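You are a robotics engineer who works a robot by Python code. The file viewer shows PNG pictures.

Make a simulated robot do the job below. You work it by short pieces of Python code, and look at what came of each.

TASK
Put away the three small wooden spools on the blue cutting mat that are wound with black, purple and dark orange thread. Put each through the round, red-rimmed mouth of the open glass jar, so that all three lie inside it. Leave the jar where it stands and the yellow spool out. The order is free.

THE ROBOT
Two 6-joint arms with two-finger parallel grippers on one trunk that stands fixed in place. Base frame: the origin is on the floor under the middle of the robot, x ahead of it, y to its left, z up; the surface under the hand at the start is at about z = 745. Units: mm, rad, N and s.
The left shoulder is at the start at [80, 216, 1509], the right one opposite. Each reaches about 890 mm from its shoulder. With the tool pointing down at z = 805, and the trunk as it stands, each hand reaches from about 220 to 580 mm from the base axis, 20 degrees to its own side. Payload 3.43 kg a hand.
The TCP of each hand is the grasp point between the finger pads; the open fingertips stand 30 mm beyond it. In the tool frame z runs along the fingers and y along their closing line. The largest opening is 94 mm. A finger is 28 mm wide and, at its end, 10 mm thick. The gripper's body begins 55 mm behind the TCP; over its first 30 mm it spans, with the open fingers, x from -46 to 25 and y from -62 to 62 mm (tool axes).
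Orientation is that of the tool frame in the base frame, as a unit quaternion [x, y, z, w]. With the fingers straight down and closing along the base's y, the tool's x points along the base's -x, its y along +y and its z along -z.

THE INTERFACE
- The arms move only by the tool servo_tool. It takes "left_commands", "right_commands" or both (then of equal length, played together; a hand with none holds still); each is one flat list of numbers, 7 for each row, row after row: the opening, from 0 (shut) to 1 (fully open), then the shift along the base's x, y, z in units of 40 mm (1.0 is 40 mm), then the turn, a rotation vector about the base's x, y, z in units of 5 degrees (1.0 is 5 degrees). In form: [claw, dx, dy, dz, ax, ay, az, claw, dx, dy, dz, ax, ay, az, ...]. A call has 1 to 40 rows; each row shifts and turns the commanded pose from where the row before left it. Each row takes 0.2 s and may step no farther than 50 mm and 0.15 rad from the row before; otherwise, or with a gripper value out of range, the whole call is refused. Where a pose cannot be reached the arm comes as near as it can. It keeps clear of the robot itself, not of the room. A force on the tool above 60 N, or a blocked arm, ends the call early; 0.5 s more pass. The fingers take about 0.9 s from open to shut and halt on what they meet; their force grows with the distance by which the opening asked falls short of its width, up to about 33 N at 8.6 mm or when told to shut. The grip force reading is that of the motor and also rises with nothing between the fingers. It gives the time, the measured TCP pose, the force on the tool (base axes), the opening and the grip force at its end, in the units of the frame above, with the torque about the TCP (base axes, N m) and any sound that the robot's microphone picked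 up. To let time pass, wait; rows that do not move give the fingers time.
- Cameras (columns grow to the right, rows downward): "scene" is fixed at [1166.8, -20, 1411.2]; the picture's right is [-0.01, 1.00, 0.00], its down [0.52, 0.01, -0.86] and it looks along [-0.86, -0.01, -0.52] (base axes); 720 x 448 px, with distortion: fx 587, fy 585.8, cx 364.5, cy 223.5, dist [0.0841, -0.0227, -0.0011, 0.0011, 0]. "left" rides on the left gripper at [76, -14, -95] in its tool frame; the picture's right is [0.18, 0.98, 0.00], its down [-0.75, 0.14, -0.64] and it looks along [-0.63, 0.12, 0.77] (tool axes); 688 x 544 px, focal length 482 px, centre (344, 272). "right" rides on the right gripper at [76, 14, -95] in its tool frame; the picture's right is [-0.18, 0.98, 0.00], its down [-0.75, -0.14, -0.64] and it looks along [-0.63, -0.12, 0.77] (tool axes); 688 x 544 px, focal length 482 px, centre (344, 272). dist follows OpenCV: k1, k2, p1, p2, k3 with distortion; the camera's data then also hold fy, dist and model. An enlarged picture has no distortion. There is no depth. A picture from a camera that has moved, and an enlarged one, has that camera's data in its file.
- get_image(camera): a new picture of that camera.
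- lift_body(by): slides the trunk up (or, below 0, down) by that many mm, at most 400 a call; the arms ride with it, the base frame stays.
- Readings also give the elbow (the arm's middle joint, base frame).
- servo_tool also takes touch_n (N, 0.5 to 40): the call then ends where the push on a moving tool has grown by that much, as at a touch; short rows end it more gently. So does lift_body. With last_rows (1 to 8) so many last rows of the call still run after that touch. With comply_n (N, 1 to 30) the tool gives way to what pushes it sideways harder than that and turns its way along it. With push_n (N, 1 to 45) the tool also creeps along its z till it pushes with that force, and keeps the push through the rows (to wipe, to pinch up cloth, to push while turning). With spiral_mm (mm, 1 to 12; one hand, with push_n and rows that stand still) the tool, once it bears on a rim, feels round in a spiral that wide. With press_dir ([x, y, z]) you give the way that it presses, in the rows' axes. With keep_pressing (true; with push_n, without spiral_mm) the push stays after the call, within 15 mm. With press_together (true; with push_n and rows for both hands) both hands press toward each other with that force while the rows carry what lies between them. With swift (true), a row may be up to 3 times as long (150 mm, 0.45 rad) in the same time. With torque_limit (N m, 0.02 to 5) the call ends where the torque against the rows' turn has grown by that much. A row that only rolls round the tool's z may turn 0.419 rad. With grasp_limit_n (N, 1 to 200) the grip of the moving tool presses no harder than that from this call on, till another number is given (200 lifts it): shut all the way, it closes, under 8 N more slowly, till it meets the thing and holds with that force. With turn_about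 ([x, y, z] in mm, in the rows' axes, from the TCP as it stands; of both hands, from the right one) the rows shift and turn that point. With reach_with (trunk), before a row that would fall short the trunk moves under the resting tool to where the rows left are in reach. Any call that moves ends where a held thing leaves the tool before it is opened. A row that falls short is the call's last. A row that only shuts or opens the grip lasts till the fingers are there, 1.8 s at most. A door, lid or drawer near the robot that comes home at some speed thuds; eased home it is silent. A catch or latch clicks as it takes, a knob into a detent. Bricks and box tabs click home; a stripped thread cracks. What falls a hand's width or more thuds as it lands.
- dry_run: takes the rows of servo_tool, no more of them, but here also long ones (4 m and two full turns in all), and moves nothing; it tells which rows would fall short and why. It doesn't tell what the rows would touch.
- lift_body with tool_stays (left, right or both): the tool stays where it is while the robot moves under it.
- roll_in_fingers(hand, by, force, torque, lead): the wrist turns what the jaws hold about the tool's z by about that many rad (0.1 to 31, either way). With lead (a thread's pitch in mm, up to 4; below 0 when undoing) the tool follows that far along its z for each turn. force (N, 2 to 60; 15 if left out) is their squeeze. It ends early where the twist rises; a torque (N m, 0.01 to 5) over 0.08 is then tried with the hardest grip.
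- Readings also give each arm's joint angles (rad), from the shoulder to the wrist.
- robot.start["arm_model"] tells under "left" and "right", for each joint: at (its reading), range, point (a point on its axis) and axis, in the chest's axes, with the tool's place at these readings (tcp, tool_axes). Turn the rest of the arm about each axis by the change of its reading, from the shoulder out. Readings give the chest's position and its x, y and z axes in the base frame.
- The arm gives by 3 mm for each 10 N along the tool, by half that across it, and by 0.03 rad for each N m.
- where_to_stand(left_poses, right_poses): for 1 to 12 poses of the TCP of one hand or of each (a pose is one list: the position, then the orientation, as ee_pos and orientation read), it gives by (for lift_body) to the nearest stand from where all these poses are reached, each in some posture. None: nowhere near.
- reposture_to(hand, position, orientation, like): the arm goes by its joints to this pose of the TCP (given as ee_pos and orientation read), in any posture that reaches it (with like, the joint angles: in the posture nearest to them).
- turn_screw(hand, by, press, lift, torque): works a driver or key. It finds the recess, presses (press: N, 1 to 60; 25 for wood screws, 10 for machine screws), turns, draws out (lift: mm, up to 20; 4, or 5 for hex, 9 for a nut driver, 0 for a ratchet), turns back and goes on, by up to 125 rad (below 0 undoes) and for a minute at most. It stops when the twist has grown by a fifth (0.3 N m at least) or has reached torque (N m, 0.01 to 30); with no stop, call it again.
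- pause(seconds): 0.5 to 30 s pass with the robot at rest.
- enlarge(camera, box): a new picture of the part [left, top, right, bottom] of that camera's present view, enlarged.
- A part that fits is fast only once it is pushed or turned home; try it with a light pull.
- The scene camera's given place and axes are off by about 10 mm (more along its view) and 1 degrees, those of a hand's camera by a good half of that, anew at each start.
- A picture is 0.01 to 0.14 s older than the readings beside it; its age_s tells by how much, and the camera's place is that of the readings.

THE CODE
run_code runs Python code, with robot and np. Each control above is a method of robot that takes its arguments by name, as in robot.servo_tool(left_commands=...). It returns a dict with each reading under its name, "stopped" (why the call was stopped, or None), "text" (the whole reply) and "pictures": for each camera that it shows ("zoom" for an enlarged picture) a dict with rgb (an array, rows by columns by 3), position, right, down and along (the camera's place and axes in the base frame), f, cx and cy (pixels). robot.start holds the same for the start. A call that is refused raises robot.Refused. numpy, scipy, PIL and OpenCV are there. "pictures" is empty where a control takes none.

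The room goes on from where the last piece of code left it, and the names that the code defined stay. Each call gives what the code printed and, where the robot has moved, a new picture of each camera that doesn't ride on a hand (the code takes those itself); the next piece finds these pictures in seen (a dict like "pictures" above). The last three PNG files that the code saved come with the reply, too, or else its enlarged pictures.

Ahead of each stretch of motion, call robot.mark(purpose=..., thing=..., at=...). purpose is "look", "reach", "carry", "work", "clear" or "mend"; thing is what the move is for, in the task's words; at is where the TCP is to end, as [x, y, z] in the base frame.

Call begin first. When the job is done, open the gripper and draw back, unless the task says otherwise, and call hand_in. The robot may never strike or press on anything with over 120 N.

Request:
begin()

```text
The code runs in /workdir/runs/start0.
t: 0.0
left_ee_pos: [599.0, 219.7, 1103.0]
left_orientation: [0.0, 1.0, -0.001, 0.0]
left_wrist_force: [0.2, 0.1, 1.0]
left_ft_torque: [0.03, 0.0, 0.01]
left_grip_width: 93.8
left_grip_force: 0.0
left_joint angles: [0.009, 0.524, 0.0, 1.464, 0.0, -1.988, -0.009]
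left_elbow: [293.7, 219.8, 1212.1]
right_ee_pos: [590.3, -277.4, 1103.6]
right_orientation: [0.0, 1.0, -0.001, 0.0]
right_wrist_force: [0.2, 0.5, -1.4]
right_ft_torque: [0.01, -0.05, 0.0]
right_grip_width: 94.1
right_grip_force: 0.1
right_joint angles: [0.122, 0.513, 0.0, 1.482, 0.0, -1.995, -0.122]
right_elbow: [290.6, -241.8, 1209.3]
trunk travel left (down, up): [-840.0, 0.0]
chest position: [0.7, 0.0, 1509.1]
chest axes: [[1.0, 0.0, -0.0003], [0.0, 1.0, 0.0], [0.0003, 0.0, 1.0]]
at 0 s; pictures: scene
```

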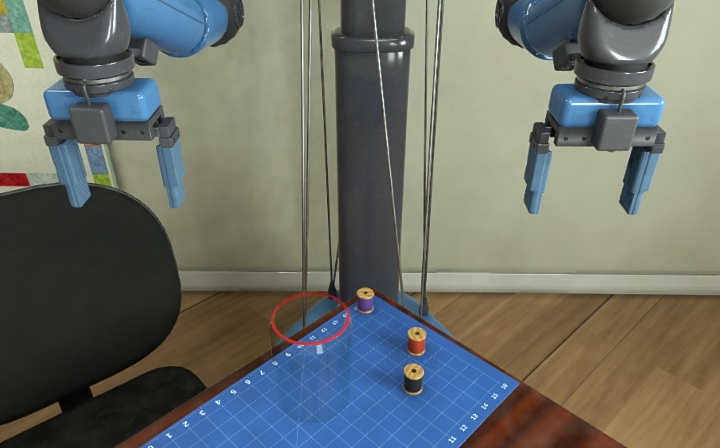

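```python
from PIL import Image
print(robot.start.keys())
print(robot.start['arm_model'])
def save(p,n): Image.fromarray(np.asarray(p['rgb']).astype('uint8')).save(n)
def meta(p): return {k:v for k,v in p.items() if k!='rgb'}
L0=robot.get_image(camera='left')['pictures']['left']; R0=robot.get_image(camera='right')['pictures']['right']
Z0=robot.enlarge(camera='scene',box=[240,270,480,440])['pictures']['zoom']
S0=robot.start['pictures']['scene']
for p in (L0,R0,Z0,S0): print(meta(p),p['rgb'].shape)
save(L0,'l.png');save(R0,'r.png');save(Z0,'z.png')
```

```text
dict_keys(['stopped', 'text', 't', 'left_ee_pos', 'left_orientation', 'left_wrist_force', 'left_ft_torque', 'left_grip_width', 'left_grip_force', 'left_joint angles', 'left_elbow', 'right_ee_pos', 'right_orientation', 'right_wrist_force', 'right_ft_torque', 'right_grip_width', 'right_grip_force', 'right_joint angles', 'right_elbow', 'trunk travel left (down, up)', 'chest position', 'chest axes', 'pictures', 'arm_model'])
{'left': {'at': [0.00925, 0.5236, 0.0, 1.46398, 0.0, -1.98758, -0.00925], 'range': [[-1.8675, 1.8675], [-1.15192, 2.16421], [0.0, 0.0], [0.03491, 2.56563], [-2.86234, 2.86234], [-2.00713, 2.00713], [-3.00197, 3.00197]], 'point': [[79.5, 215.7, 102.1], [79.6, 215.7, 0.2], [133.9, 216.2, -93.9], [292.9, 217.6, -295.1], [400.8, 218.6, -287.7], [598.2, 220.5, -200.2], [598.3, 220.5, -270.2]], 'axis': [[-0.0003, 0.0, 1.0], [0.0093, -1.0, 0.0], [0.0, 0.0, 0.0], [0.0093, -1.0, 0.0], [-0.9142, -0.0085, -0.4052], [0.0093, -1.0, 0.0], [-0.0003, 0.0, 1.0]], 'slides': [False, False, False, False, False, False, False], 'tcp': [598.3, 220.5, -405.2], 'tool_axes': [[-1.0, 0.0, -0.0003], [0.0, 1.0, 0.0], [0.0003, 0.0, -1.0]]}, 'right': {'at': [0.122, 0.51295, 0.0, 1.48213, -0.00017, -1.99509, -0.122], 'range': [[-1.8675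, 1.8675], [-1.15192, 2.16421], [0.0, 0.0], [0.03491, 2.56563], [-2.86234, 2.86234], [-2.00713, 2.00713], [-3.00197, 3.00197]], 'point': [[79.5, -215.6, 102.1], [79.6, -215.6, 0.2], [132.5, -222.1, -94.5], [288.2, -241.2, -297.3], [395.2, -254.3, -289.2], [590.5, -278.2, -200.3], [590.5, -278.2, -270.3]], 'axis': [[0.0003, 0.0, -1.0], [-0.1216, -0.9926, 0.0], [0.0, 0.0, 0.0], [-0.1216, -0.9926, 0.0], [0.9045, -0.1109, 0.4119], [-0.1217, -0.9926, 0.0001], [0.0003, -0.0001, -1.0]], 'slides': [False, False, False, False, False, False, False], 'tcp': [590.6, -278.2, -405.3], 'tool_axes': [[-1.0, 0.0001, -0.0003], [0.0001, 1.0, -0.0001], [0.0003, -0.0001, -1.0]]}}
{'position': array([ 522.8,  204.7, 1197.8]), 'right': array([-0.1847,  0.9828,  0.0015]), 'down': array([0.7535, 0.1406, 0.6423]), 'along': array([ 0.631 ,  0.1198, -0.7665]), 'f': 482.1, 'cx': 344.0, 'cy': 272.0, 'age_s': 0.026} (544, 688, 3)
{'position': array([ 514.6, -263.9, 1197. ]), 'right': array([0.1851, 0.9827, 0.002 ]), 'down': array([ 0.7522, -0.143 ,  0.6432]), 'along': array([ 0.6324, -0.1175, -0.7657]), 'f': 482.1, 'cx': 344.0, 'cy': 272.0, 'age_s': 0.029} (544, 688, 3)
{'position': array([1166.8,  -20. , 1411.2]), 'right': array([-0.0117,  0.9999,  0.    ]), 'down': array([ 0.5172,  0.0061, -0.8558]), 'along': array([-0.8558, -0.01  , -0.5173]), 'f': 1568.7, 'cx': 372.0, 'cy': -124.2, 'age_s': 0.115} (450, 720, 3)
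{'position': array([1166.8,  -20. , 1411.2]), 'right': array([-0.0117,  0.9999,  0.    ]), 'down': array([ 0.5172,  0.0061, -0.8558]), 'along': array([-0.8558, -0.01  , -0.5173]), 'f': 587.0, 'cx': 364.5, 'cy': 223.5, 'fy': 585.8, 'dist': array([ 0.0841, -0.0227, -0.0011,  0.0011,  0.    ]), 'model': 'radial', 'age_s': 0.115} (448, 720, 3)
at 0 s; pictures: l.png, r.png, z.png
```

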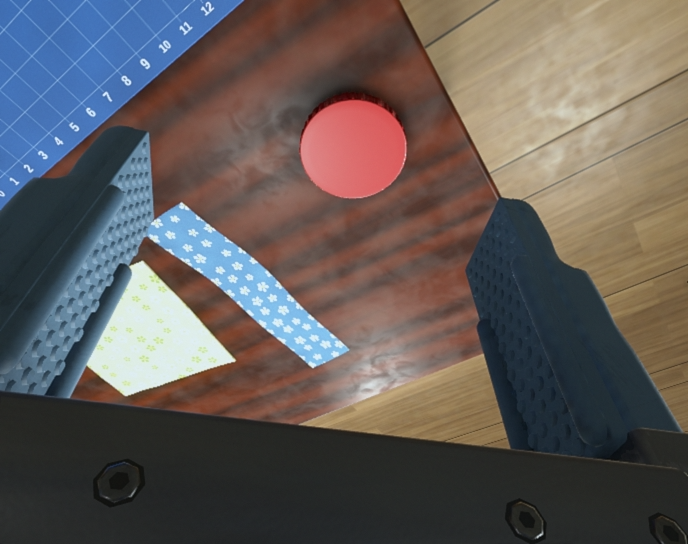

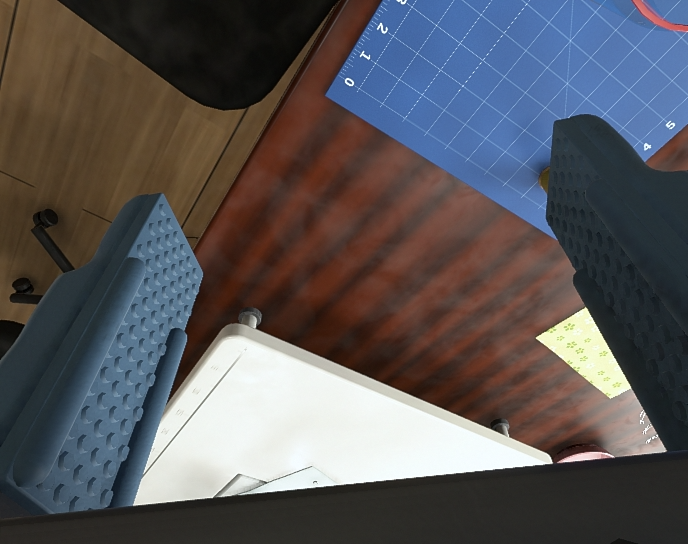

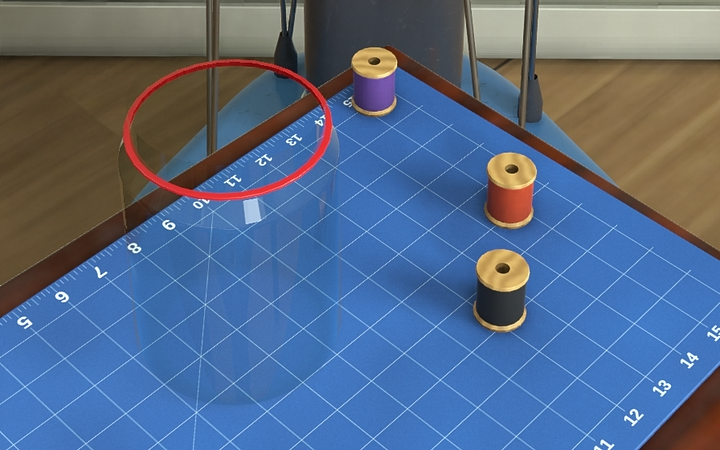

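```python
import cv2
def ray(p,u,v):
    if 'dist' in p:
        K=np.array([[p['f'],0,p['cx']],[0,p.get('fy',p['f']),p['cy']],[0,0,1]])
        x,y=cv2.undistortPoints(np.array([[[u,v]]],float),K,np.array(p['dist']))[0,0]
    else: x=(u-p['cx'])/p['f']; y=(v-p['cy'])/p['f']
    d=p['right']*x+p['down']*y+p['along']; return d/np.linalg.norm(d)
def onz(p,u,v,z):
    d=ray(p,u,v); return p['position']+d*(z-p['position'][2])/d[2]
def proj(p,P):
    q=np.asarray(P,float)-p['position']; 
    return np.stack([p['cx']+p['f']*(q@p['right'])/(q@p['along']),p['cy']+p['f']*(q@p['down'])/(q@p['along'])],-1)
Z1=robot.enlarge(camera='scene',box=[345,280,445,400])['pictures']['zoom']
Z2=robot.enlarge(camera='scene',box=[255,280,375,435])['pictures']['zoom']
save(Z1,'z1.png');save(Z2,'z2.png')
print(meta(Z1),Z1['rgb'].shape,meta(Z2),Z2['rgb'].shape)
for n,uv in dict(p=(374,103),o=(509,213),k=(500,312),j=(235,345)).items(): print(n,onz(Z0,*uv,747))
```

```text
{'position': array([1166.8,  -20. , 1411.2]), 'right': array([-0.0117,  0.9999,  0.    ]), 'down': array([ 0.5172,  0.0061, -0.8558]), 'along': array([-0.8558, -0.01  , -0.5173]), 'f': 2215.8, 'cx': 245.3, 'cy': -213.4, 'age_s': 0.115} (450, 720, 3) {'position': array([1166.8,  -20. , 1411.2]), 'right': array([-0.0117,  0.9999,  0.    ]), 'down': array([ 0.5172,  0.0061, -0.8558]), 'along': array([-0.8558, -0.01  , -0.5173]), 'f': 1721.1, 'cx': 504.5, 'cy': -165.7, 'age_s': 0.115} (450, 720, 3)
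p [357.94251675 -28.12237479 747.        ]
o [460.55723785  54.48037679 747.        ]
k [539.82429305  44.44788367 747.        ]
j [ 565.46448916 -102.02979021  747.        ]
at 0 s; pictures: z1.png, z2.png
```

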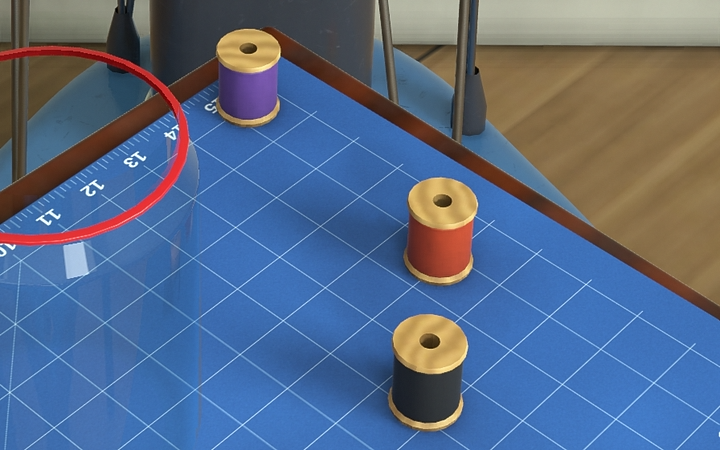

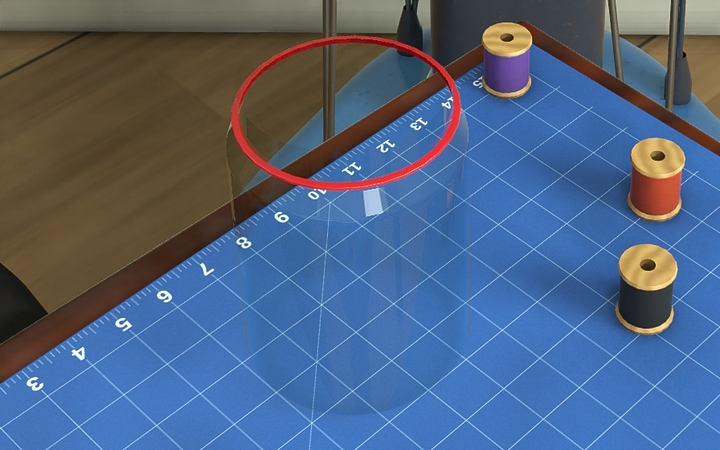

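```python
from scipy.optimize import least_squares
for n,(t,b) in dict(p=((248.5,48),(248,106)),o=((443,201),(438.5,259)),k=((430.5,342),(426,402))).items():
    B=onz(Z1,*b,747)
    for h in (30,35,40): print(n,B.round(1),h,onz(Z1,*t,747+h).round(1))
def redpts(p,box=None):
    a=p['rgb'].astype(int); m=(a[...,0]>150)&(a[...,0]-a[...,1]>100)&(a[...,0]-a[...,2]>70)
    if box is not None:
        mm=np.zeros_like(m); mm[box[1]:box[3],box[0]:box[2]]=1; m&=mm
    v,u=np.nonzero(m); return np.c_[u,v]
rp=redpts(Z2,(220,20,475,200))
for z in (860,880,890,900,920):
    P=np.array([onz(Z2,u,v,z) for u,v in rp[::5]])
    r=least_squares(lambda c:np.hypot(P[:,0]-c[0],P[:,1]-c[1])-c[2],[560,-100,50]); print(z,r.x,r.fun.std())
for uv in [(358,415),(247,335),(468,330),(280,392),(440,385)]: print(onz(Z2,*uv,747))
ZR=robot.enlarge(camera='right',box=[488,0,688,200])['pictures']['zoom']; save(ZR,'zr.png'); print(meta(ZR))
ZL=robot.enlarge(camera='left',box=[0,0,260,210])['pictures']['zoom']; save(ZL,'zl.png'); print(meta(ZL))
Z3=robot.enlarge(camera='scene',box=[120,270,540,448])['pictures']['zoom']; save(Z3,'z3.png');print(meta(Z3))
```

```text
p [356.8 -28.2 747. ] 30 [351.5 -28.  777. ]
p [356.8 -28.2 747. ] 35 [357.9 -28.  782. ]
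p [356.8 -28.2 747. ] 40 [364.4 -27.9 787. ]
o [458.2  54.5 747. ] 30 [455.1  55.2 777. ]
o [458.2  54.5 747. ] 35 [460.7  54.6 782. ]
o [458.2  54.5 747. ] 40 [466.3  54.  787. ]
k [539.4  44.4 747. ] 30 [536.6  45.1 777. ]
k [539.4  44.4 747. ] 35 [541.6  44.6 782. ]
k [539.4  44.4 747. ] 40 [546.6  44.1 787. ]
860 [ 514.92387442 -105.21486712   54.86904701] 1.2553907416851713
880 [ 538.57685497 -102.12289046   52.87815249] 1.2098395536704343
890 [ 550.40334477 -100.57690234   51.88270538] 1.187063959663076
900 [562.22983392 -99.03091405  50.88725845] 1.1642883656558116
920 [585.8828145  -95.93893791  48.89636396] 1.1187371776410244
[606.21800465 -96.6779018  747.        ]
[ 556.93241085 -156.80163889  747.        ]
[552.33411552 -45.60888485 747.        ]
[ 592.81569009 -135.72784708  747.        ]
[587.61115928 -58.21709496 747.        ]
{'position': array([ 514.6, -263.9, 1197. ]), 'right': array([0.1851, 0.9827, 0.002 ]), 'down': array([ 0.7522, -0.143 ,  0.6432]), 'along': array([ 0.6324, -0.1175, -0.7657]), 'f': 1311.2, 'cx': -247.7, 'cy': 739.8, 'age_s': 0.029}
{'position': array([ 522.8,  204.7, 1197.8]), 'right': array([-0.1847,  0.9828,  0.0015]), 'down': array([0.7535, 0.1406, 0.6423]), 'along': array([ 0.631 ,  0.1198, -0.7665]), 'f': 1248.7, 'cx': 891.1, 'cy': 704.6, 'age_s': 0.026}
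{'position': array([1166.8,  -20. , 1411.2]), 'right': array([-0.0117,  0.9999,  0.    ]), 'down': array([ 0.5172,  0.0061, -0.8558]), 'along': array([-0.8558, -0.01  , -0.5173]), 'f': 1017.2, 'cx': 418.3, 'cy': 63.2, 'age_s': 0.115}
at 0 s; pictures: zr.png, zl.png, z3.png
```

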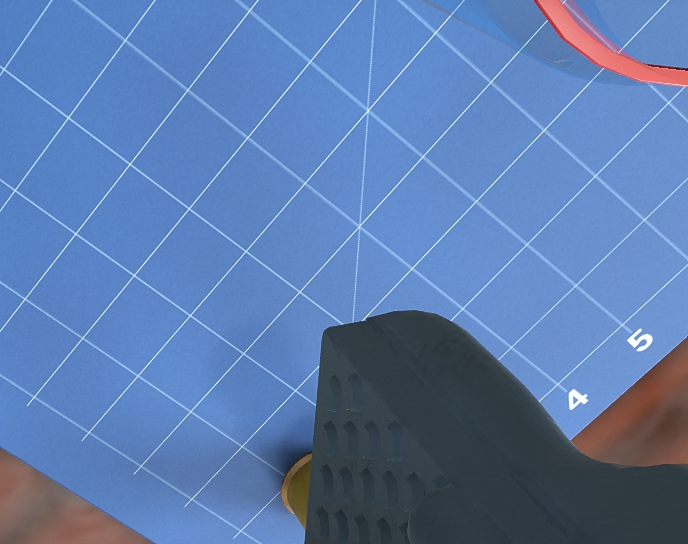

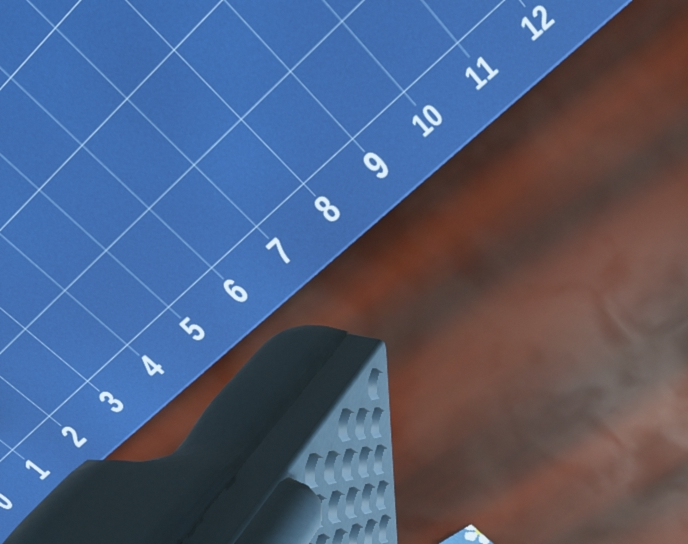

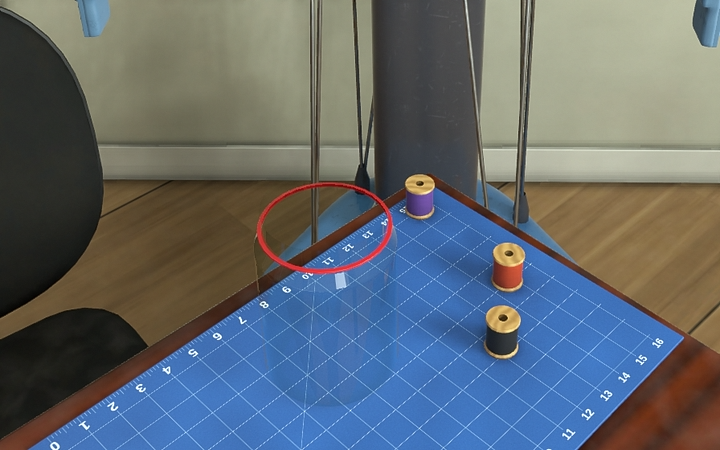

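```python
GL=robot.enlarge(camera='scene',box=[505,70,685,225])['pictures']['zoom']; save(GL,'gl.png');print(meta(GL))
GR=robot.enlarge(camera='scene',box=[25,65,205,220])['pictures']['zoom']; save(GR,'gr.png');print(meta(GR))
q=[0,1,0,0]
poses=[[357,-28,790]+q,[459,54,790]+q,[540,44,790]+q,[552,-100,840]+q,[552,-100,970]+q,[357,-28,960]+q,[459,54,970]+q]
print(robot.where_to_stand(right_poses=poses)['text'])
print(robot.where_to_stand(left_poses=poses)['text'])
for p in poses: print(p,robot.where_to_stand(right_poses=[p])['text'],'|',robot.where_to_stand(left_poses=[p])['text'])
for s in (-47,47):
    print(proj(GL,np.array(robot.start['left_ee_pos'])+[0,s,-30]),proj(GR,np.array(robot.start['right_ee_pos'])+[0,s,-30]))
```

```text
{'position': array([1166.8,  -20. , 1411.2]), 'right': array([-0.0117,  0.9999,  0.    ]), 'down': array([ 0.5172,  0.0061, -0.8558]), 'along': array([-0.8558, -0.01  , -0.5173]), 'f': 1718.4, 'cx': -301.6, 'cy': 445.0, 'age_s': 0.115}
{'position': array([1166.8,  -20. , 1411.2]), 'right': array([-0.0117,  0.9999,  0.    ]), 'down': array([ 0.5172,  0.0061, -0.8558]), 'along': array([-0.8558, -0.01  , -0.5173]), 'f': 1718.4, 'cx': 1045.0, 'cy': 459.2, 'age_s': 0.115}
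by: None
by: None
[357, -28, 790, 0, 1, 0, 0] by: -100.0 | by: -200.0
[459, 54, 790, 0, 1, 0, 0] by: -200.0 | by: -200.0
[540, 44, 790, 0, 1, 0, 0] by: -300.0 | by: -300.0
[552, -100, 840, 0, 1, 0, 0] by: -200.0 | by: -300.0
[552, -100, 970, 0, 1, 0, 0] by: -100.0 | by: -100.0
[357, -28, 960, 0, 1, 0, 0] by: 0.0 | by: 0.0
[459, 54, 970, 0, 1, 0, 0] by: -100.0 | by: 0.0
[218.19642132 437.02241122] [282.85778352 430.76398856]
[464.39749677 438.50846149] [522.8128212  432.19449424]
at 0 s; pictures: scene, gl.png, gr.png
```

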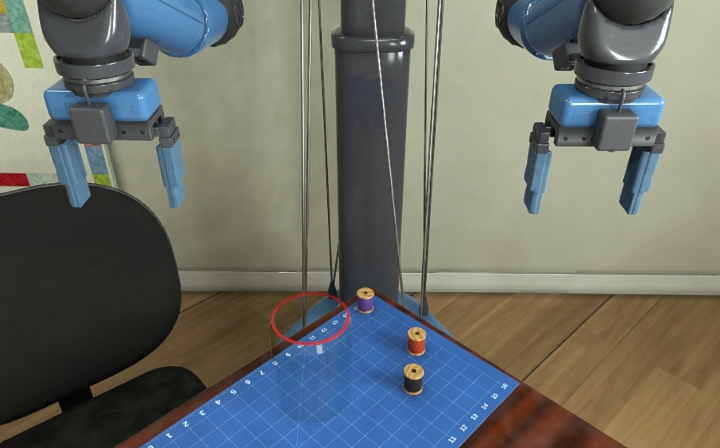

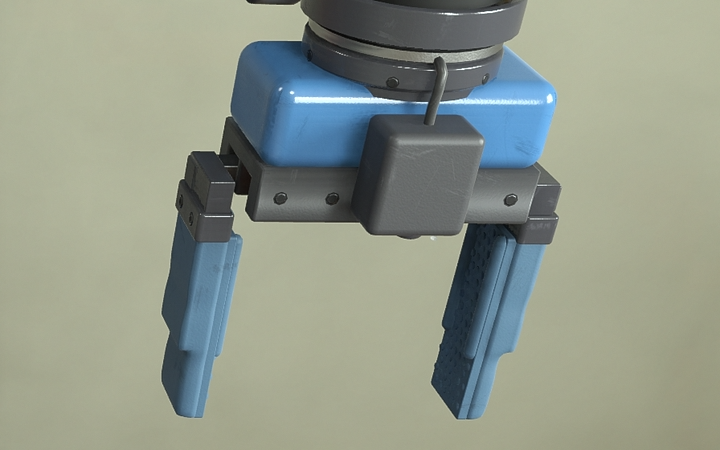

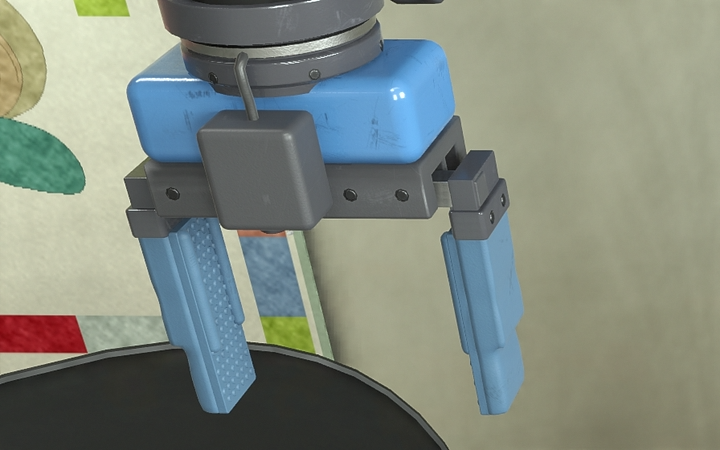

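```python
from scipy.spatial.transform import Rotation as Ro
AM=robot.start['arm_model']
def fk(h,q):
    m=AM[h]; R=np.eye(3); t=np.zeros(3); pts=[]
    for i in range(7):
        a=np.array(m['axis'][i]); p=np.array(m['point'][i]); pts.append(R@p+t)
        if np.linalg.norm(a)<.5: continue
        Ri=Ro.from_rotvec(a/np.linalg.norm(a)*(q[i]-m['at'][i])).as_matrix()
        t=R@(p-Ri@p)+t; R=R@Ri
    return R@np.array(m['tcp'])+t, R@np.array(m['tool_axes']).T, pts
idx=[0,1,3,4,5,6]
def ik(h,P,Rt,cz,q0=None):
    m=AM[h]; rg=np.array(m['range'])[idx]; q0=np.array(m['at'] if q0 is None else q0)
    def full(x): q=np.zeros(7); q[idx]=x; return q
    def f(x):
        p,R,_=fk(h,full(x)); return np.r_[p+[0.7,0,cz]-P,200*Ro.from_matrix(R@Rt.T).as_rotvec()]
    r=least_squares(f,np.clip(q0[idx],rg[:,0]+1e-3,rg[:,1]-1e-3),bounds=(rg[:,0],rg[:,1]))
    return full(r.x),np.linalg.norm(r.fun)
RD=np.diag([-1.,1,-1])
for h in ('right','left'):
  for P in [[370,-25,790],[370,-25,950],[470,57,790],[470,57,950],[550,47,790],[550,47,950],[562,-97,840],[562,-97,960]]:
    ok=[by for by in range(0,-460,-20) if ik(h,np.array(P),RD,1509+by)[1]<0.5]
    print(h,P,(max(ok),min(ok)) if ok else None)
```

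```text
right [370, -25, 790] (0, -240)
right [370, -25, 950] (0, -80)
right [470, 57, 790] (-40, -280)
right [470, 57, 950] (0, -120)
right [550, 47, 790] (-100, -320)
right [550, 47, 950] (0, -160)
right [562, -97, 840] (0, -240)
right [562, -97, 960] (0, -120)
left [370, -25, 790] (0, -240)
left [370, -25, 950] (0, -80)
left [470, 57, 790] (0, -260)
left [470, 57, 950] (0, -100)
left [550, 47, 790] (-60, -300)
left [550, 47, 950] (0, -140)
left [562, -97, 840] (-100, -320)
left [562, -97, 960] (0, -200)
at 0 s; pictures: none, as the robot has not moved
```

```python
# shared features: printed numbers
pairs=[(R0,(350,82),Z3,(56,446)),(R0,(365,56),Z3,(85,426)),(R0,(382,29),Z3,(114,407)),(ZL,(481,73),Z3,(568,434)),(ZL,(537,22),Z3,(588,415))]
W=[]
for p,uv,s,suv in pairs:
    W.append(onz(p,*uv,747)); print(W[-1].round(1),onz(s,*suv,747).round(1))
nums=[(37,468),(74,436),(111,401),(151,366),(191,329),(234,290),(279,250),(327,209),(375,166),(427,120),(481,73),(537,22)]
P=np.array([onz(ZL,*n,747) for n in nums]); print(np.linalg.norm(np.diff(P,axis=0),axis=1).round(1))
def adj(p,x):
    R=Ro.from_rotvec(x[3:6]).as_matrix(); o=dict(p); o['position']=p['position']+x[:3]
    for k in('right','down','along'): o[k]=R@p[k]
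    return o
le=np.array(robot.start['left_ee_pos']); re=np.array(robot.start['right_ee_pos'])
obs=[(s,suv,w,2) for (p,uv,s,suv),w in zip(pairs,W)]+[(GL,(458,418),le+[12,47,-30],5),(GL,(431,381),le+[-12,47,-30],5),(GR,(229,413),re+[12,-47,-30],5),(GR,(256,375),re+[-12,-47,-30],5),(GL,(204,417),le+[12,-47,-30],5),(GR,(481,414),re+[12,47,-30],5)]
def f(x): return np.r_[np.concatenate([(proj(adj(s,x),w)-uv)/sg for s,uv,w,sg in obs]),x[:3]/10,x[3:]/.017]
r=least_squares(f,np.zeros(6)); XS=r.x; print(XS,r.fun.round(1))
for n,(t,b) in dict(p=((248.5,48),(248,106)),o=((443,201),(438.5,259)),k=((430.5,342),(426,402))).items():
    print(n,onz(adj(Z1,XS),*b,747).round(1),onz(adj(Z1,XS),*t,781).round(1))
for z in (880,890,900):
    P=np.array([onz(adj(Z2,XS),u,v,z) for u,v in rp[::15]])
    r=least_squares(lambda c:np.hypot(P[:,0]-c[0],P[:,1]-c[1])-c[2],[560,-100,50]); print(z,r.x,r.fun.std())
for uv in [(358,415),(247,335),(468,330)]: print(onz(adj(Z2,XS),*uv,747))
```

```text
[ 664.  -285.5  747. ] [ 646.9 -307.9  747. ]
[ 644.2 -268.4  747. ] [ 627.8 -290.9  747. ]
[ 625.2 -250.7  747. ] [ 608.9 -272.9  747. ]
[651.   91.5 747. ] [631.   91.6 747. ]
[632.3 109.6 747. ] [612.4 109.8 747. ]
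[25.5 25.7 25.7 25.4 25.9 25.8 25.9 25.4 26.2 25.8 26.1]
[-6.30609432e+00 -7.26580780e-01 -1.23611180e+01  5.82643851e-03
 -1.25764944e-02 -1.35382912e-02] [ 2.   1.7  2.4  0.8  2.5  0.2 -4.5  1.  -4.3  0.5  0.9 -1.2  1.5 -0.2
 -0.3 -1.3 -0.7  0.1  1.3 -1.2 -0.5 -1.3 -0.6 -0.1 -1.2  0.3 -0.7 -0.8]
p [385.7 -14.3 747. ] [386.5 -14.3 781. ]
o [482.9  64.5 747. ] [485.   64.4 781. ]
k [560.7  53.8 747. ] [562.4  53.7 781. ]
880 [561.6753246  -88.68672631  50.51022953] 1.1091207284376021
890 [573.21683787 -87.37687566  49.53670515] 1.0877437505956795
900 [584.75835155 -86.06702488  48.56318064] 1.0663667727538158
[623.64065434 -84.05219905 747.        ]
[ 575.87399452 -141.57460826  747.        ]
[572.3488553  -33.77533271 747.        ]
at 0 s; pictures: none, as the robot has not moved
```

```python
from scipy.interpolate import CubicSpline
ST=dict(robot.start); HP=[(R0,np.array(ST['right_ee_pos']),np.array(ST['right_orientation']),ST['right_grip_width'])]
def upd(r):
    ST.update({k:v for k,v in r.items() if k!='pictures'})
    print({k:r.get(k) for k in('stopped','t','right_ee_pos','right_orientation','right_wrist_force','right_grip_width','right_grip_force','right_joint angles','chest position')}); return r
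def bez(ctrl,n=300):
    from math import comb
    c=np.array(ctrl,float); k=len(c)-1; t=np.linspace(0,1,n)[:,None]
    return sum(comb(k,i)*t**i*(1-t)**(k-i)*c[i] for i in range(k+1))
def rows(path,g0,g1,step=28,R1=None,n=None):
    s=np.r_[0,np.cumsum(np.linalg.norm(np.diff(path,axis=0),axis=1))]
    n=n or max(2,int(np.ceil(s[-1]/step*1.3)))
    t=np.linspace(0,1,n+1); e=0.4*t+0.6*(3*t**2-2*t**3)
    P=np.stack([np.interp(e*s[-1],s,path[:,i]) for i in range(3)],1)
    rv=np.zeros(3) if R1 is None else (Ro.from_matrix(R1)*Ro.from_quat(ST['right_orientation']).inv()).as_rotvec()
    return np.c_[g0+(g1-g0)*e[1:],np.diff(P,axis=0)/40,np.diff(e)[:,None]*np.degrees(rv)/5]
def cur(): return np.array(ST['right_ee_pos'],float)
def flat(a): return [float(x) for x in np.asarray(a).ravel()]
def snap(n='r.png'):
    p=robot.get_image(camera='right')['pictures']['right']; HP.append((p,cur(),np.array(ST['right_orientation']),ST['right_grip_width'])); save(p,n); return p
robot.mark(purpose='reach',thing='purple spool',at=[386,-14,792])
upd(robot.lift_body(by=-110))
rw=rows(bez([cur(),[490,-175,970],[430,-80,925]]),1,0.75,step=35)
d=robot.dry_run(right_commands=flat(rw)); print(d['text'])
```

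```text
{'stopped': None, 't': 1.9, 'right_ee_pos': [591.3, -278.5, 992.8], 'right_orientation': [0.0, 1.0, -0.001, 0.0], 'right_wrist_force': [0.0, 0.4, -1.0], 'right_grip_width': 94.1, 'right_grip_force': 0.1, 'right_joint angles': [0.122, 0.515, 0.0, 1.482, 0.0, -1.997, -0.122], 'chest position': [-0.6, 0.5, 1398.3]}
right hand would fall short: row 2, 3, 4 (row 2: joint 5 at its end (1 is at the shoulder); short by 12.0 mm and 0.0 rad; another posture of the arm reaches the last pose; with reach_with the robot looks for a place from which the rows are in reach)
at 2 s; pictures: scene
```

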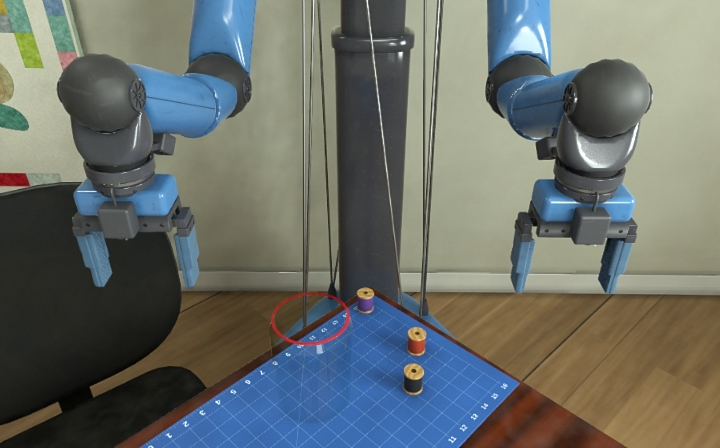

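```python
CZ=1398.3
R1=snap(); L1=robot.get_image(camera='left')['pictures']['left']; save(L1,'l.png')
def Rt(tilt,yaw=0): return Ro.from_euler('z',yaw,degrees=True).as_matrix()@Ro.from_euler('y',-tilt,degrees=True).as_matrix()@RD
print(Rt(10)[:,2])
for xy in [(591,-278),(520,-200),(470,-140),(430,-80),(386,-14),(484,64),(561,54),(574,-87),(480,-50)]:
    out=[]
    for tl in (0,8):
        ok=[z for z in range(760,1060,10) if (lambda r:r[1]<.5 and r[0][5]>-1.98 and r[0][3]>.1)(ik('right',np.array([*xy,z]),Rt(tl),CZ))]
        out.append((min(ok),max(ok)))
    print(xy,out)
```

```text
[ 0.17364818  0.         -0.98480775]
(591, -278) [(760, 980), (760, 1020)]
(520, -200) [(760, 940), (760, 980)]
(470, -140) [(760, 930), (760, 970)]
(430, -80) [(760, 920), (760, 960)]
(386, -14) [(760, 920), (760, 960)]
(484, 64) [(760, 970), (760, 1000)]
(561, 54) [(790, 1010), (760, 1040)]
(574, -87) [(760, 980), (760, 1010)]
(480, -50) [(760, 940), (760, 980)]
at 2 s; pictures: r.png, l.png
```

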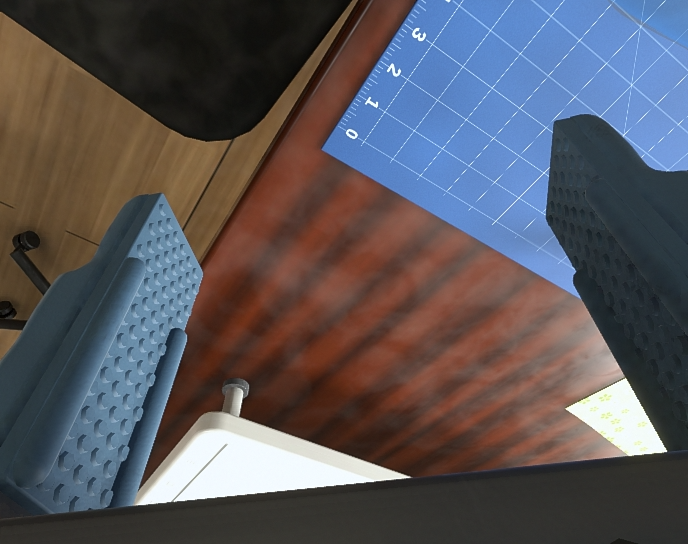

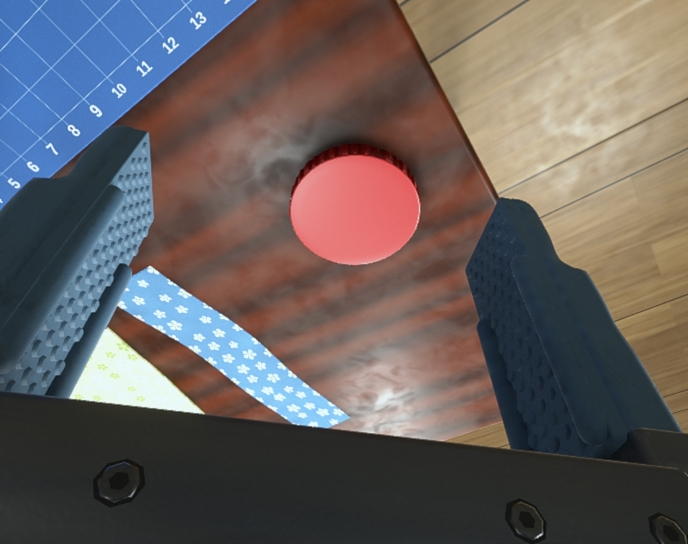

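```python
rw=rows(bez([cur(),[450,-215,905],[405,-60,905]]),1,0.75,step=38)
d=robot.dry_run(right_commands=flat(rw)); print(d['text'])
if 'short' not in d['text']:
    upd(robot.servo_tool(right_commands=flat(rw))); R2=snap(); print(meta(R2))
```

```text
every row is in reach
{'stopped': None, 't': 4.7, 'right_ee_pos': [404.4, -59.0, 905.1], 'right_orientation': [0.0, 1.0, -0.002, 0.002], 'right_wrist_force': [0.7, 0.5, 0.4], 'right_grip_width': 70.0, 'right_grip_force': 0.1, 'right_joint angles': [-0.45, 0.03, 0.0, 1.892, -0.005, -1.92, 0.45], 'chest position': [-0.4, 0.4, 1398.3]}
{'position': array([ 327.4,  -45.8, 1000.9]), 'right': array([ 0.1863,  0.9825, -0.0037]), 'down': array([ 0.7506, -0.1398,  0.6458]), 'along': array([ 0.634 , -0.1231, -0.7636]), 'f': 482.1, 'cx': 344.0, 'cy': 272.0, 'age_s': 0.038}
at 5 s; pictures: scene, r.png
```

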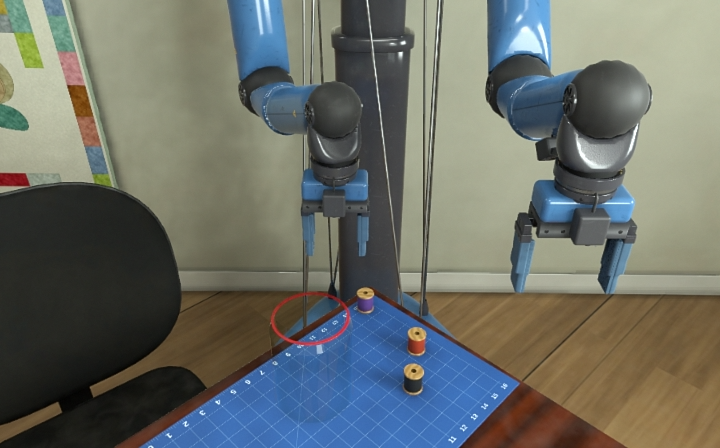

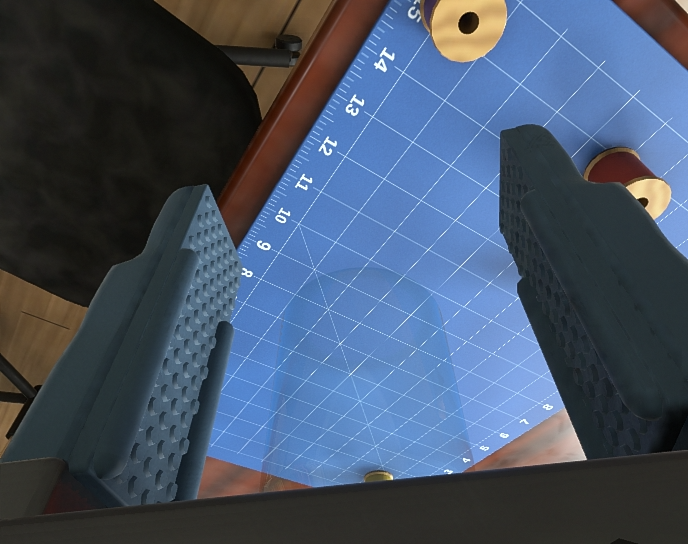

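```python
A=[('r',R0,{0:(350,82),1:(365,56),2:(382,29)}),('r',R1,{0:(351,134),1:(372,103),2:(394,70),3:(418,35)}),
('r',R2,{8:(246,272),9:(264,245),10:(283,215),11:(304,182),12:(327,146),13:(354,105),14:(384,59)}),
('s',Z3,{0:(56,446),1:(85,426),2:(114,407),3:(141,389),4:(166,371),5:(192,353)}),
('s',Z2,{3:(36,384),4:(80,354),5:(123,325),6:(164,297),7:(204,269),8:(243,243),9:(281,218),11:(352,168),12:(386,146),13:(419,123)})]
B=[('l',ZL,{i+1:n for i,n in enumerate(nums)}),('l',L1,{5:(15,184),6:(33,167),7:(53,149),8:(74,131),9:(96,111),10:(119,90),11:(145,68),12:(171,44),13:(199,19)}),
('s',Z3,{11:(568,434),12:(588,415),13:(606,396),14:(624,378),15:(642,360),16:(658,343)}),('r',ZR,{4:(577,399),5:(640,341)}),('r',R2,{4:(467,459),5:(485,448),6:(504,435),7:(525,422),8:(548,407)})]
T=[(R2,'r',0,(468,23)),(Z1,'s',0,(248.5,48)),(R2,'r',1,(643,202)),(Z1,'s',1,(443,201)),(Z1,'s',2,(430.5,342))]
Bt=[(Z1,'s',0,(248,106)),(Z1,'s',1,(438.5,259)),(Z1,'s',2,(426,402))]
FT=[(1,[(1,-1,(162,194)),(-1,-1,(203,274)),(1,1,(555,120)),(-1,1,(546,217))]),(2,[(1,-1,(207,185)),(-1,-1,(241,266)),(1,1,(502,130)),(-1,1,(499,227))])]
def un(x): return dict(s=x[0:6],r=x[6:12],l=x[12:18]),x[18:24],x[24:30].reshape(3,2),x[30],x[31:33]
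def F(x):
    C,m,sp,h,ft=un(x); e=np.array([np.cos(m[3]),np.sin(m[3]),0]); n=np.array([e[1],-e[0],0]); o=[]
    for grp,off in((A,0),(B,m[5])):
        for c,p,dd in grp:
            pp=adj(p,C[c])
            for k,uv in dd.items(): o.append((proj(pp,m[:3]+e*k*m[4]+n*off)-uv)/1.2)
    for p,c,i,uv in T: o.append((proj(adj(p,C[c]),[*sp[i],m[2]+h])-uv)/1.)
    for p,c,i,uv in Bt: o.append((proj(adj(p,C[c]),[*sp[i],m[2]+1])-uv)/2.5)
    for k,ls in FT:
        p,P,q,w=HP[k]
        for sx,sy,uv in ls: o.append((proj(adj(p,C['r']),P+Ro.from_quat(q).apply([sx*ft[0],sy*w/2,ft[1]]))-uv)/3)
    for s,uv,w,sg in obs[5:]: o.append((proj(adj(s,C['s']),w)-uv)/5)
    o+=[C['s'][:3]/10,C['s'][3:]/.017,C['r'][:3]/5,C['r'][3:]/.01,C['l'][:3]/5,C['l'][3:]/.01,[(ft[1]-30)/1]]
    return np.concatenate(o)
x0=np.r_[XS,np.zeros(12),664,-285,747,np.radians(137),25.4,280,386,-14,484,64,561,54,34,12,30]
r=least_squares(F,x0,x_scale='jac'); X=r.x; C,m,sp,h,ft=un(X)
np.set_printoptions(suppress=True,precision=3)
print(C,m,sp,h,ft,r.fun.std(),np.abs(r.fun).max(),sep='\n'); print(np.sqrt(np.diag(np.linalg.inv(r.jac.T@r.jac)))[18:])
for z in (880,890,900):
    P=np.array([onz(adj(Z2,C['s']),u,v,z) for u,v in rp[::15]])
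    rr=least_squares(lambda c:np.hypot(P[:,0]-c[0],P[:,1]-c[1])-c[2],[560,-100,50]); print(z,rr.x,rr.fun.std())
for uv in [(358,415),(247,335),(468,330)]: print(onz(adj(Z2,C['s']),*uv,m[2]))
for uv in [(355,267),(290,305),(435,300)]: print(onz(adj(R2,C['r']),*uv,m[2]))
```

```text
{'s': array([-7.207,  2.641, -1.907,  0.006, -0.025, -0.01 ]), 'r': array([ 11.571,  -5.518, -18.88 ,   0.004,   0.004,  -0.007]), 'l': array([ 3.084,  2.87 , -5.237,  0.007,  0.002,  0.018])}
[ 666.301 -289.861  747.143    2.383   25.302  274.675]
[[392.179 -13.769]
 [488.646  66.214]
 [565.863  55.314]]
33.84795310632983
[13.316 28.971]
0.7515036568639512
3.776041913686484
[0.713 0.665 0.903 0.002 0.036 0.467 0.573 0.432 0.682 0.487 0.778 0.595
 0.441 0.316 0.846]
880 [563.751 -87.802  50.482] 1.0679232501340516
890 [575.008 -86.471  49.529] 1.0477468331833382
900 [586.266 -85.14   48.575] 1.0275704162326267
[627.903 -82.95  747.143]
[ 580.548 -140.852  747.143]
[576.725 -32.533 747.143]
[529.158 -81.794 747.143]
[ 553.284 -130.695  747.143]
[567.496 -34.476 747.143]
at 5 s; pictures: none, as the robot has not moved
```

```python
SP=sp.copy(); ZG=793.5
tgt=[*SP[0],ZG]
robot.mark(purpose='reach',thing='purple spool',at=flat(tgt))
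rw=rows(bez([cur(),[*SP[0],885],[*SP[0],850],tgt]),0.75,0.56,step=22,R1=RD)
d=robot.dry_run(right_commands=flat(rw)); print(d['text'])
upd(robot.servo_tool(right_commands=flat(rw))); R3=snap()
Zs=robot.enlarge(camera='scene',box=[305,235,435,335])['pictures']['zoom']; save(Zs,'z.png')
print(proj(adj(R3,C['r']),[*SP[0],781]))
```

```text
every row is in reach
{'stopped': None, 't': 6.7, 'right_ee_pos': [392.6, -16.2, 793.7], 'right_orientation': [0.001, 1.0, 0.002, -0.001], 'right_wrist_force': [-0.2, -0.3, -0.2], 'right_grip_width': 53.1, 'right_grip_force': 0.0, 'right_joint angles': [-0.567, 0.047, 0.0, 1.518, 0.005, -1.562, 0.571], 'chest position': [-0.4, 0.6, 1398.3]}
[369.157 248.097]
at 7 s; pictures: scene, r.png, z.png
```

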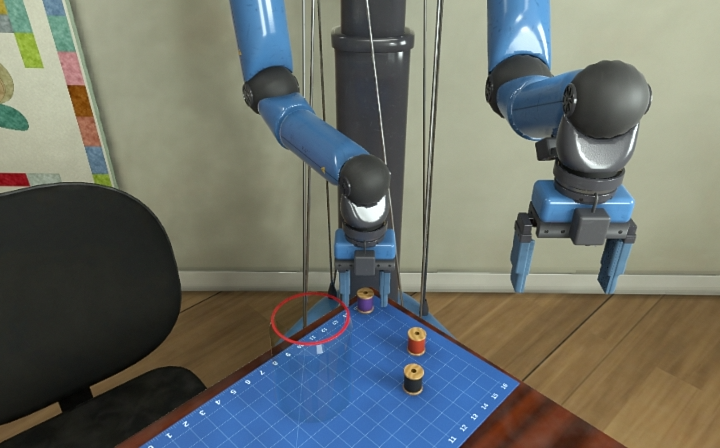

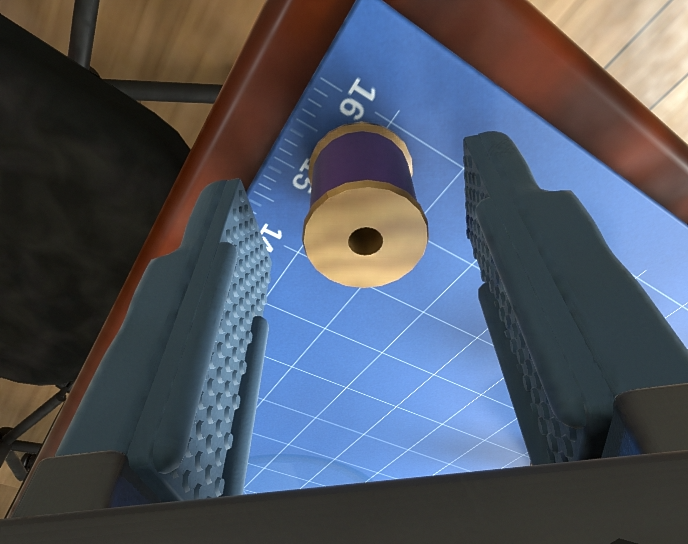

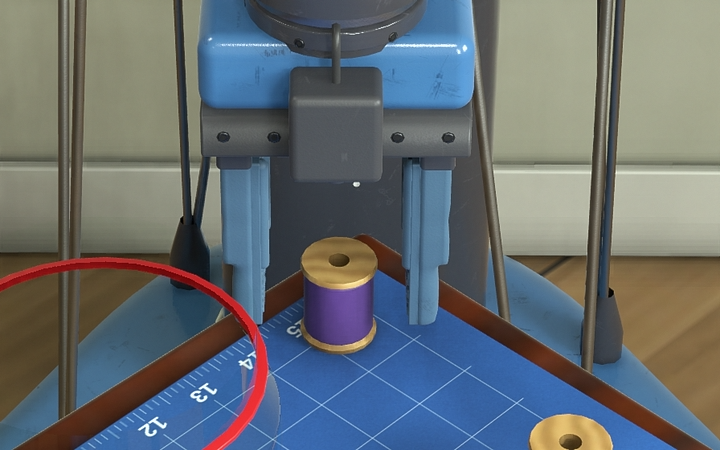

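```python
upd(robot.servo_tool(right_commands=[0,0,0,0,0,0,0],grasp_limit_n=15)); R4=snap()
def carry(pts,Rend,step=30,g=0):
    return rows(bez([cur()]+pts),g,g,step=step,R1=Rend)
def sim(rw):
    P=cur(); R=Ro.from_quat(ST['right_orientation'])
    for r_ in rw:
        P=P+r_[1:4]*40; R=Ro.from_rotvec(np.radians(r_[4:]*5))*R; b=P+R.apply([0,0,47]); q,e=ik('right',P,R.as_matrix(),CZ)
        print(P.round(),'spool bottom z',b[2].round(),'dist to jar',np.hypot(*(b[:2]-JC)).round(),'wrist',q[5].round(2),round(e,1))
JC=np.array([578.5,-85.5])
rw=carry([[392,-16,905],[440,-35,975],[568,-85,966]],Rt(8)); sim(rw)
print(robot.dry_run(right_commands=flat(rw))['text'])
```

```text
{'stopped': None, 't': 9.0, 'right_ee_pos': [392.3, -16.2, 794.0], 'right_orientation': [0.001, 1.0, 0.002, -0.001], 'right_wrist_force': [-0.6, 0.6, -0.9], 'right_grip_width': 27.2, 'right_grip_force': 12.3, 'right_joint angles': [-0.569, 0.047, 0.0, 1.518, 0.005, -1.566, 0.571], 'chest position': [-0.5, 0.5, 1398.3]}
[392. -16. 806.] spool bottom z 759.0 dist to jar 198.0 wrist -1.6 0.0
[393. -17. 824.] spool bottom z 777.0 dist to jar 197.0 wrist -1.65 0.0
[396. -18. 845.] spool bottom z 798.0 dist to jar 194.0 wrist -1.71 0.0
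[402. -20. 870.] spool bottom z 823.0 dist to jar 187.0 wrist -1.77 0.0
[412. -24. 896.] spool bottom z 849.0 dist to jar 176.0 wrist -1.84 0.0
[427. -30. 920.] spool bottom z 873.0 dist to jar 158.0 wrist -1.89 0.0
[448. -38. 939.] spool bottom z 892.0 dist to jar 136.0 wrist -1.93 0.0
[472. -47. 953.] spool bottom z 906.0 dist to jar 109.0 wrist -1.94 0.0
[497. -57. 961.] spool bottom z 915.0 dist to jar 82.0 wrist -1.94 0.0
[520. -66. 965.] spool bottom z 919.0 dist to jar 57.0 wrist -1.92 0.0
[540. -74. 967.] spool bottom z 920.0 dist to jar 34.0 wrist -1.89 0.0
[557. -81. 967.] spool bottom z 920.0 dist to jar 16.0 wrist -1.87 0.0
[568. -85. 966.] spool bottom z 919.0 dist to jar 4.0 wrist -1.84 0.0
every row is in reach
at 9 s; pictures: scene, r.png
```

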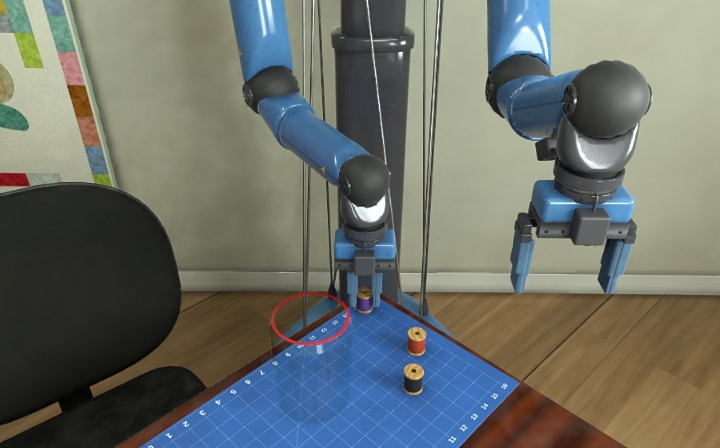

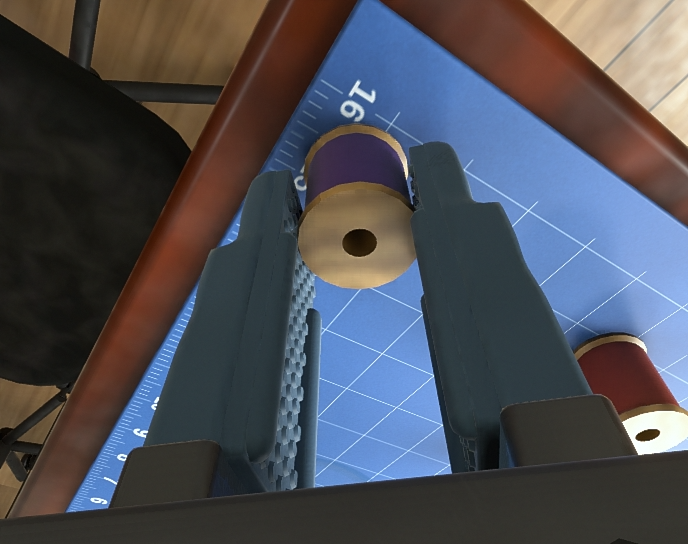

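```python
robot.mark(purpose='carry',thing='purple spool',at=[588,-85,848])
upd(robot.servo_tool(right_commands=flat(rw))); R5=snap()
Zs=robot.enlarge(camera='scene',box=[225,230,405,430])['pictures']['zoom']; save(Zs,'z.png')
```

```text
{'stopped': None, 't': 12.2, 'right_ee_pos': [569.4, -84.9, 965.5], 'right_orientation': [0.0, 0.998, 0.002, 0.068], 'right_wrist_force': [-1.0, 0.6, 0.2], 'right_grip_width': 27.2, 'right_grip_force': 13.4, 'right_joint angles': [-0.276, 0.391, 0.0, 1.588, -0.035, -1.847, 0.264], 'chest position': [-0.4, 0.6, 1398.3]}
at 12 s; pictures: scene, r.png, z.png
```

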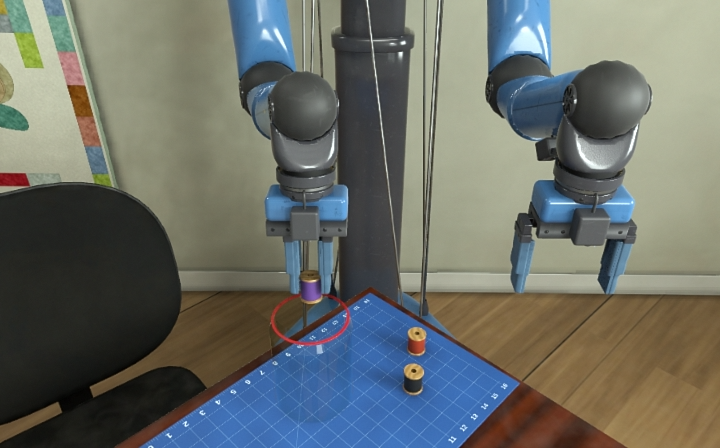

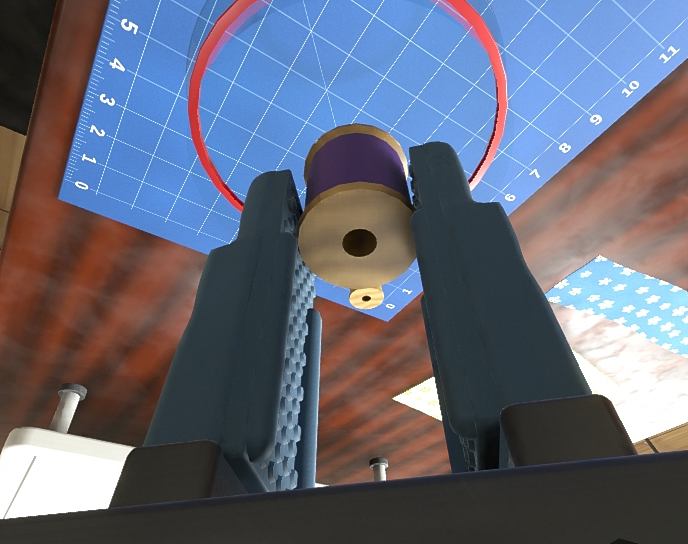

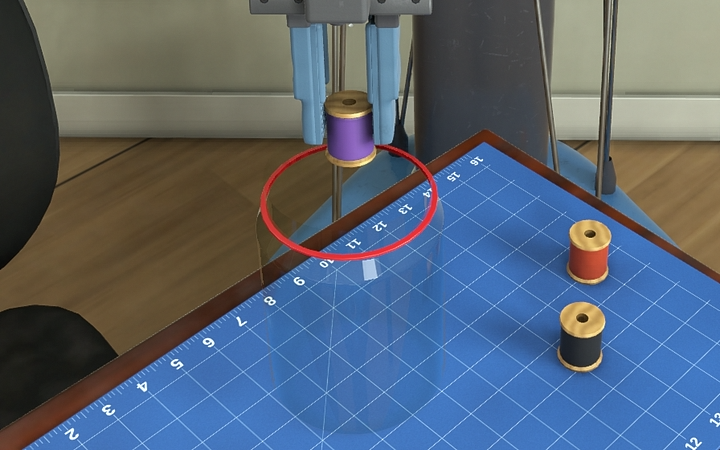

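```python
A+=[('r',R5,{0:(82,186),1:(89,160),2:(97,132),3:(107,101),4:(118,66),5:(130,27)}),('r',R3,{16:(357,99)})]
B+=[('r',R5,{0:(390,306),1:(407,291),6:(510,197),7:(536,174),8:(565,148),9:(596,120),10:(630,89),11:(669,54)})]
T+=[(R3,'r',0,(365.5,241)),(R4,'r',1,(648,435))]
r=least_squares(F,X,x_scale='jac'); X=r.x; C,m,sp,h,ft=un(X); print(C,m,sp,h,ft,r.fun.std(),np.abs(r.fun).max(),sep='\n')
rp5=redpts(R5,(170,0,520,200)); rp5=rp5[(rp5[:,0]<290)|(rp5[:,0]>425)]
def cloud(p,uv):
    d=np.array([ray(p,*x) for x in uv]); return lambda z:p['position']+d*((z-p['position'][2])/d[:,2])[:,None]
c1=cloud(adj(Z2,C['s']),rp[::8]); c2=cloud(adj(R5,C['r']),rp5[::8])
def g(c):
    P=np.r_[c1(c[2]),c2(c[2])]; return np.hypot(P[:,0]-c[0],P[:,1]-c[1])-c[3]
rr=least_squares(g,[578,-85,893,49]); print(rr.x,rr.fun.std(),np.percentile(rr.fun,[2,98]))
print('yellow',onz(adj(R5,C['r']),366,298,781))
```

```text
{'s': array([-9.876,  1.647, -3.33 ,  0.005, -0.025, -0.011]), 'r': array([ 12.1  ,  -5.147, -18.019,   0.002,   0.009,  -0.008]), 'l': array([ 1.501,  1.343, -5.553,  0.007,  0.002,  0.017])}
[ 664.859 -290.365  746.95     2.382   25.285  273.404]
[[391.423 -14.161]
 [487.737  65.015]
 [564.411  54.34 ]]
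33.3762007985739
[13.275 28.449]
0.9713395504114701
4.144987152171325
[576.893 -86.782 892.209  49.018] 0.8693951257531841 [-1.659  1.673]
yellow [ 792.33  -108.575  781.   ]
at 12 s; pictures: none, as the robot has not moved
```

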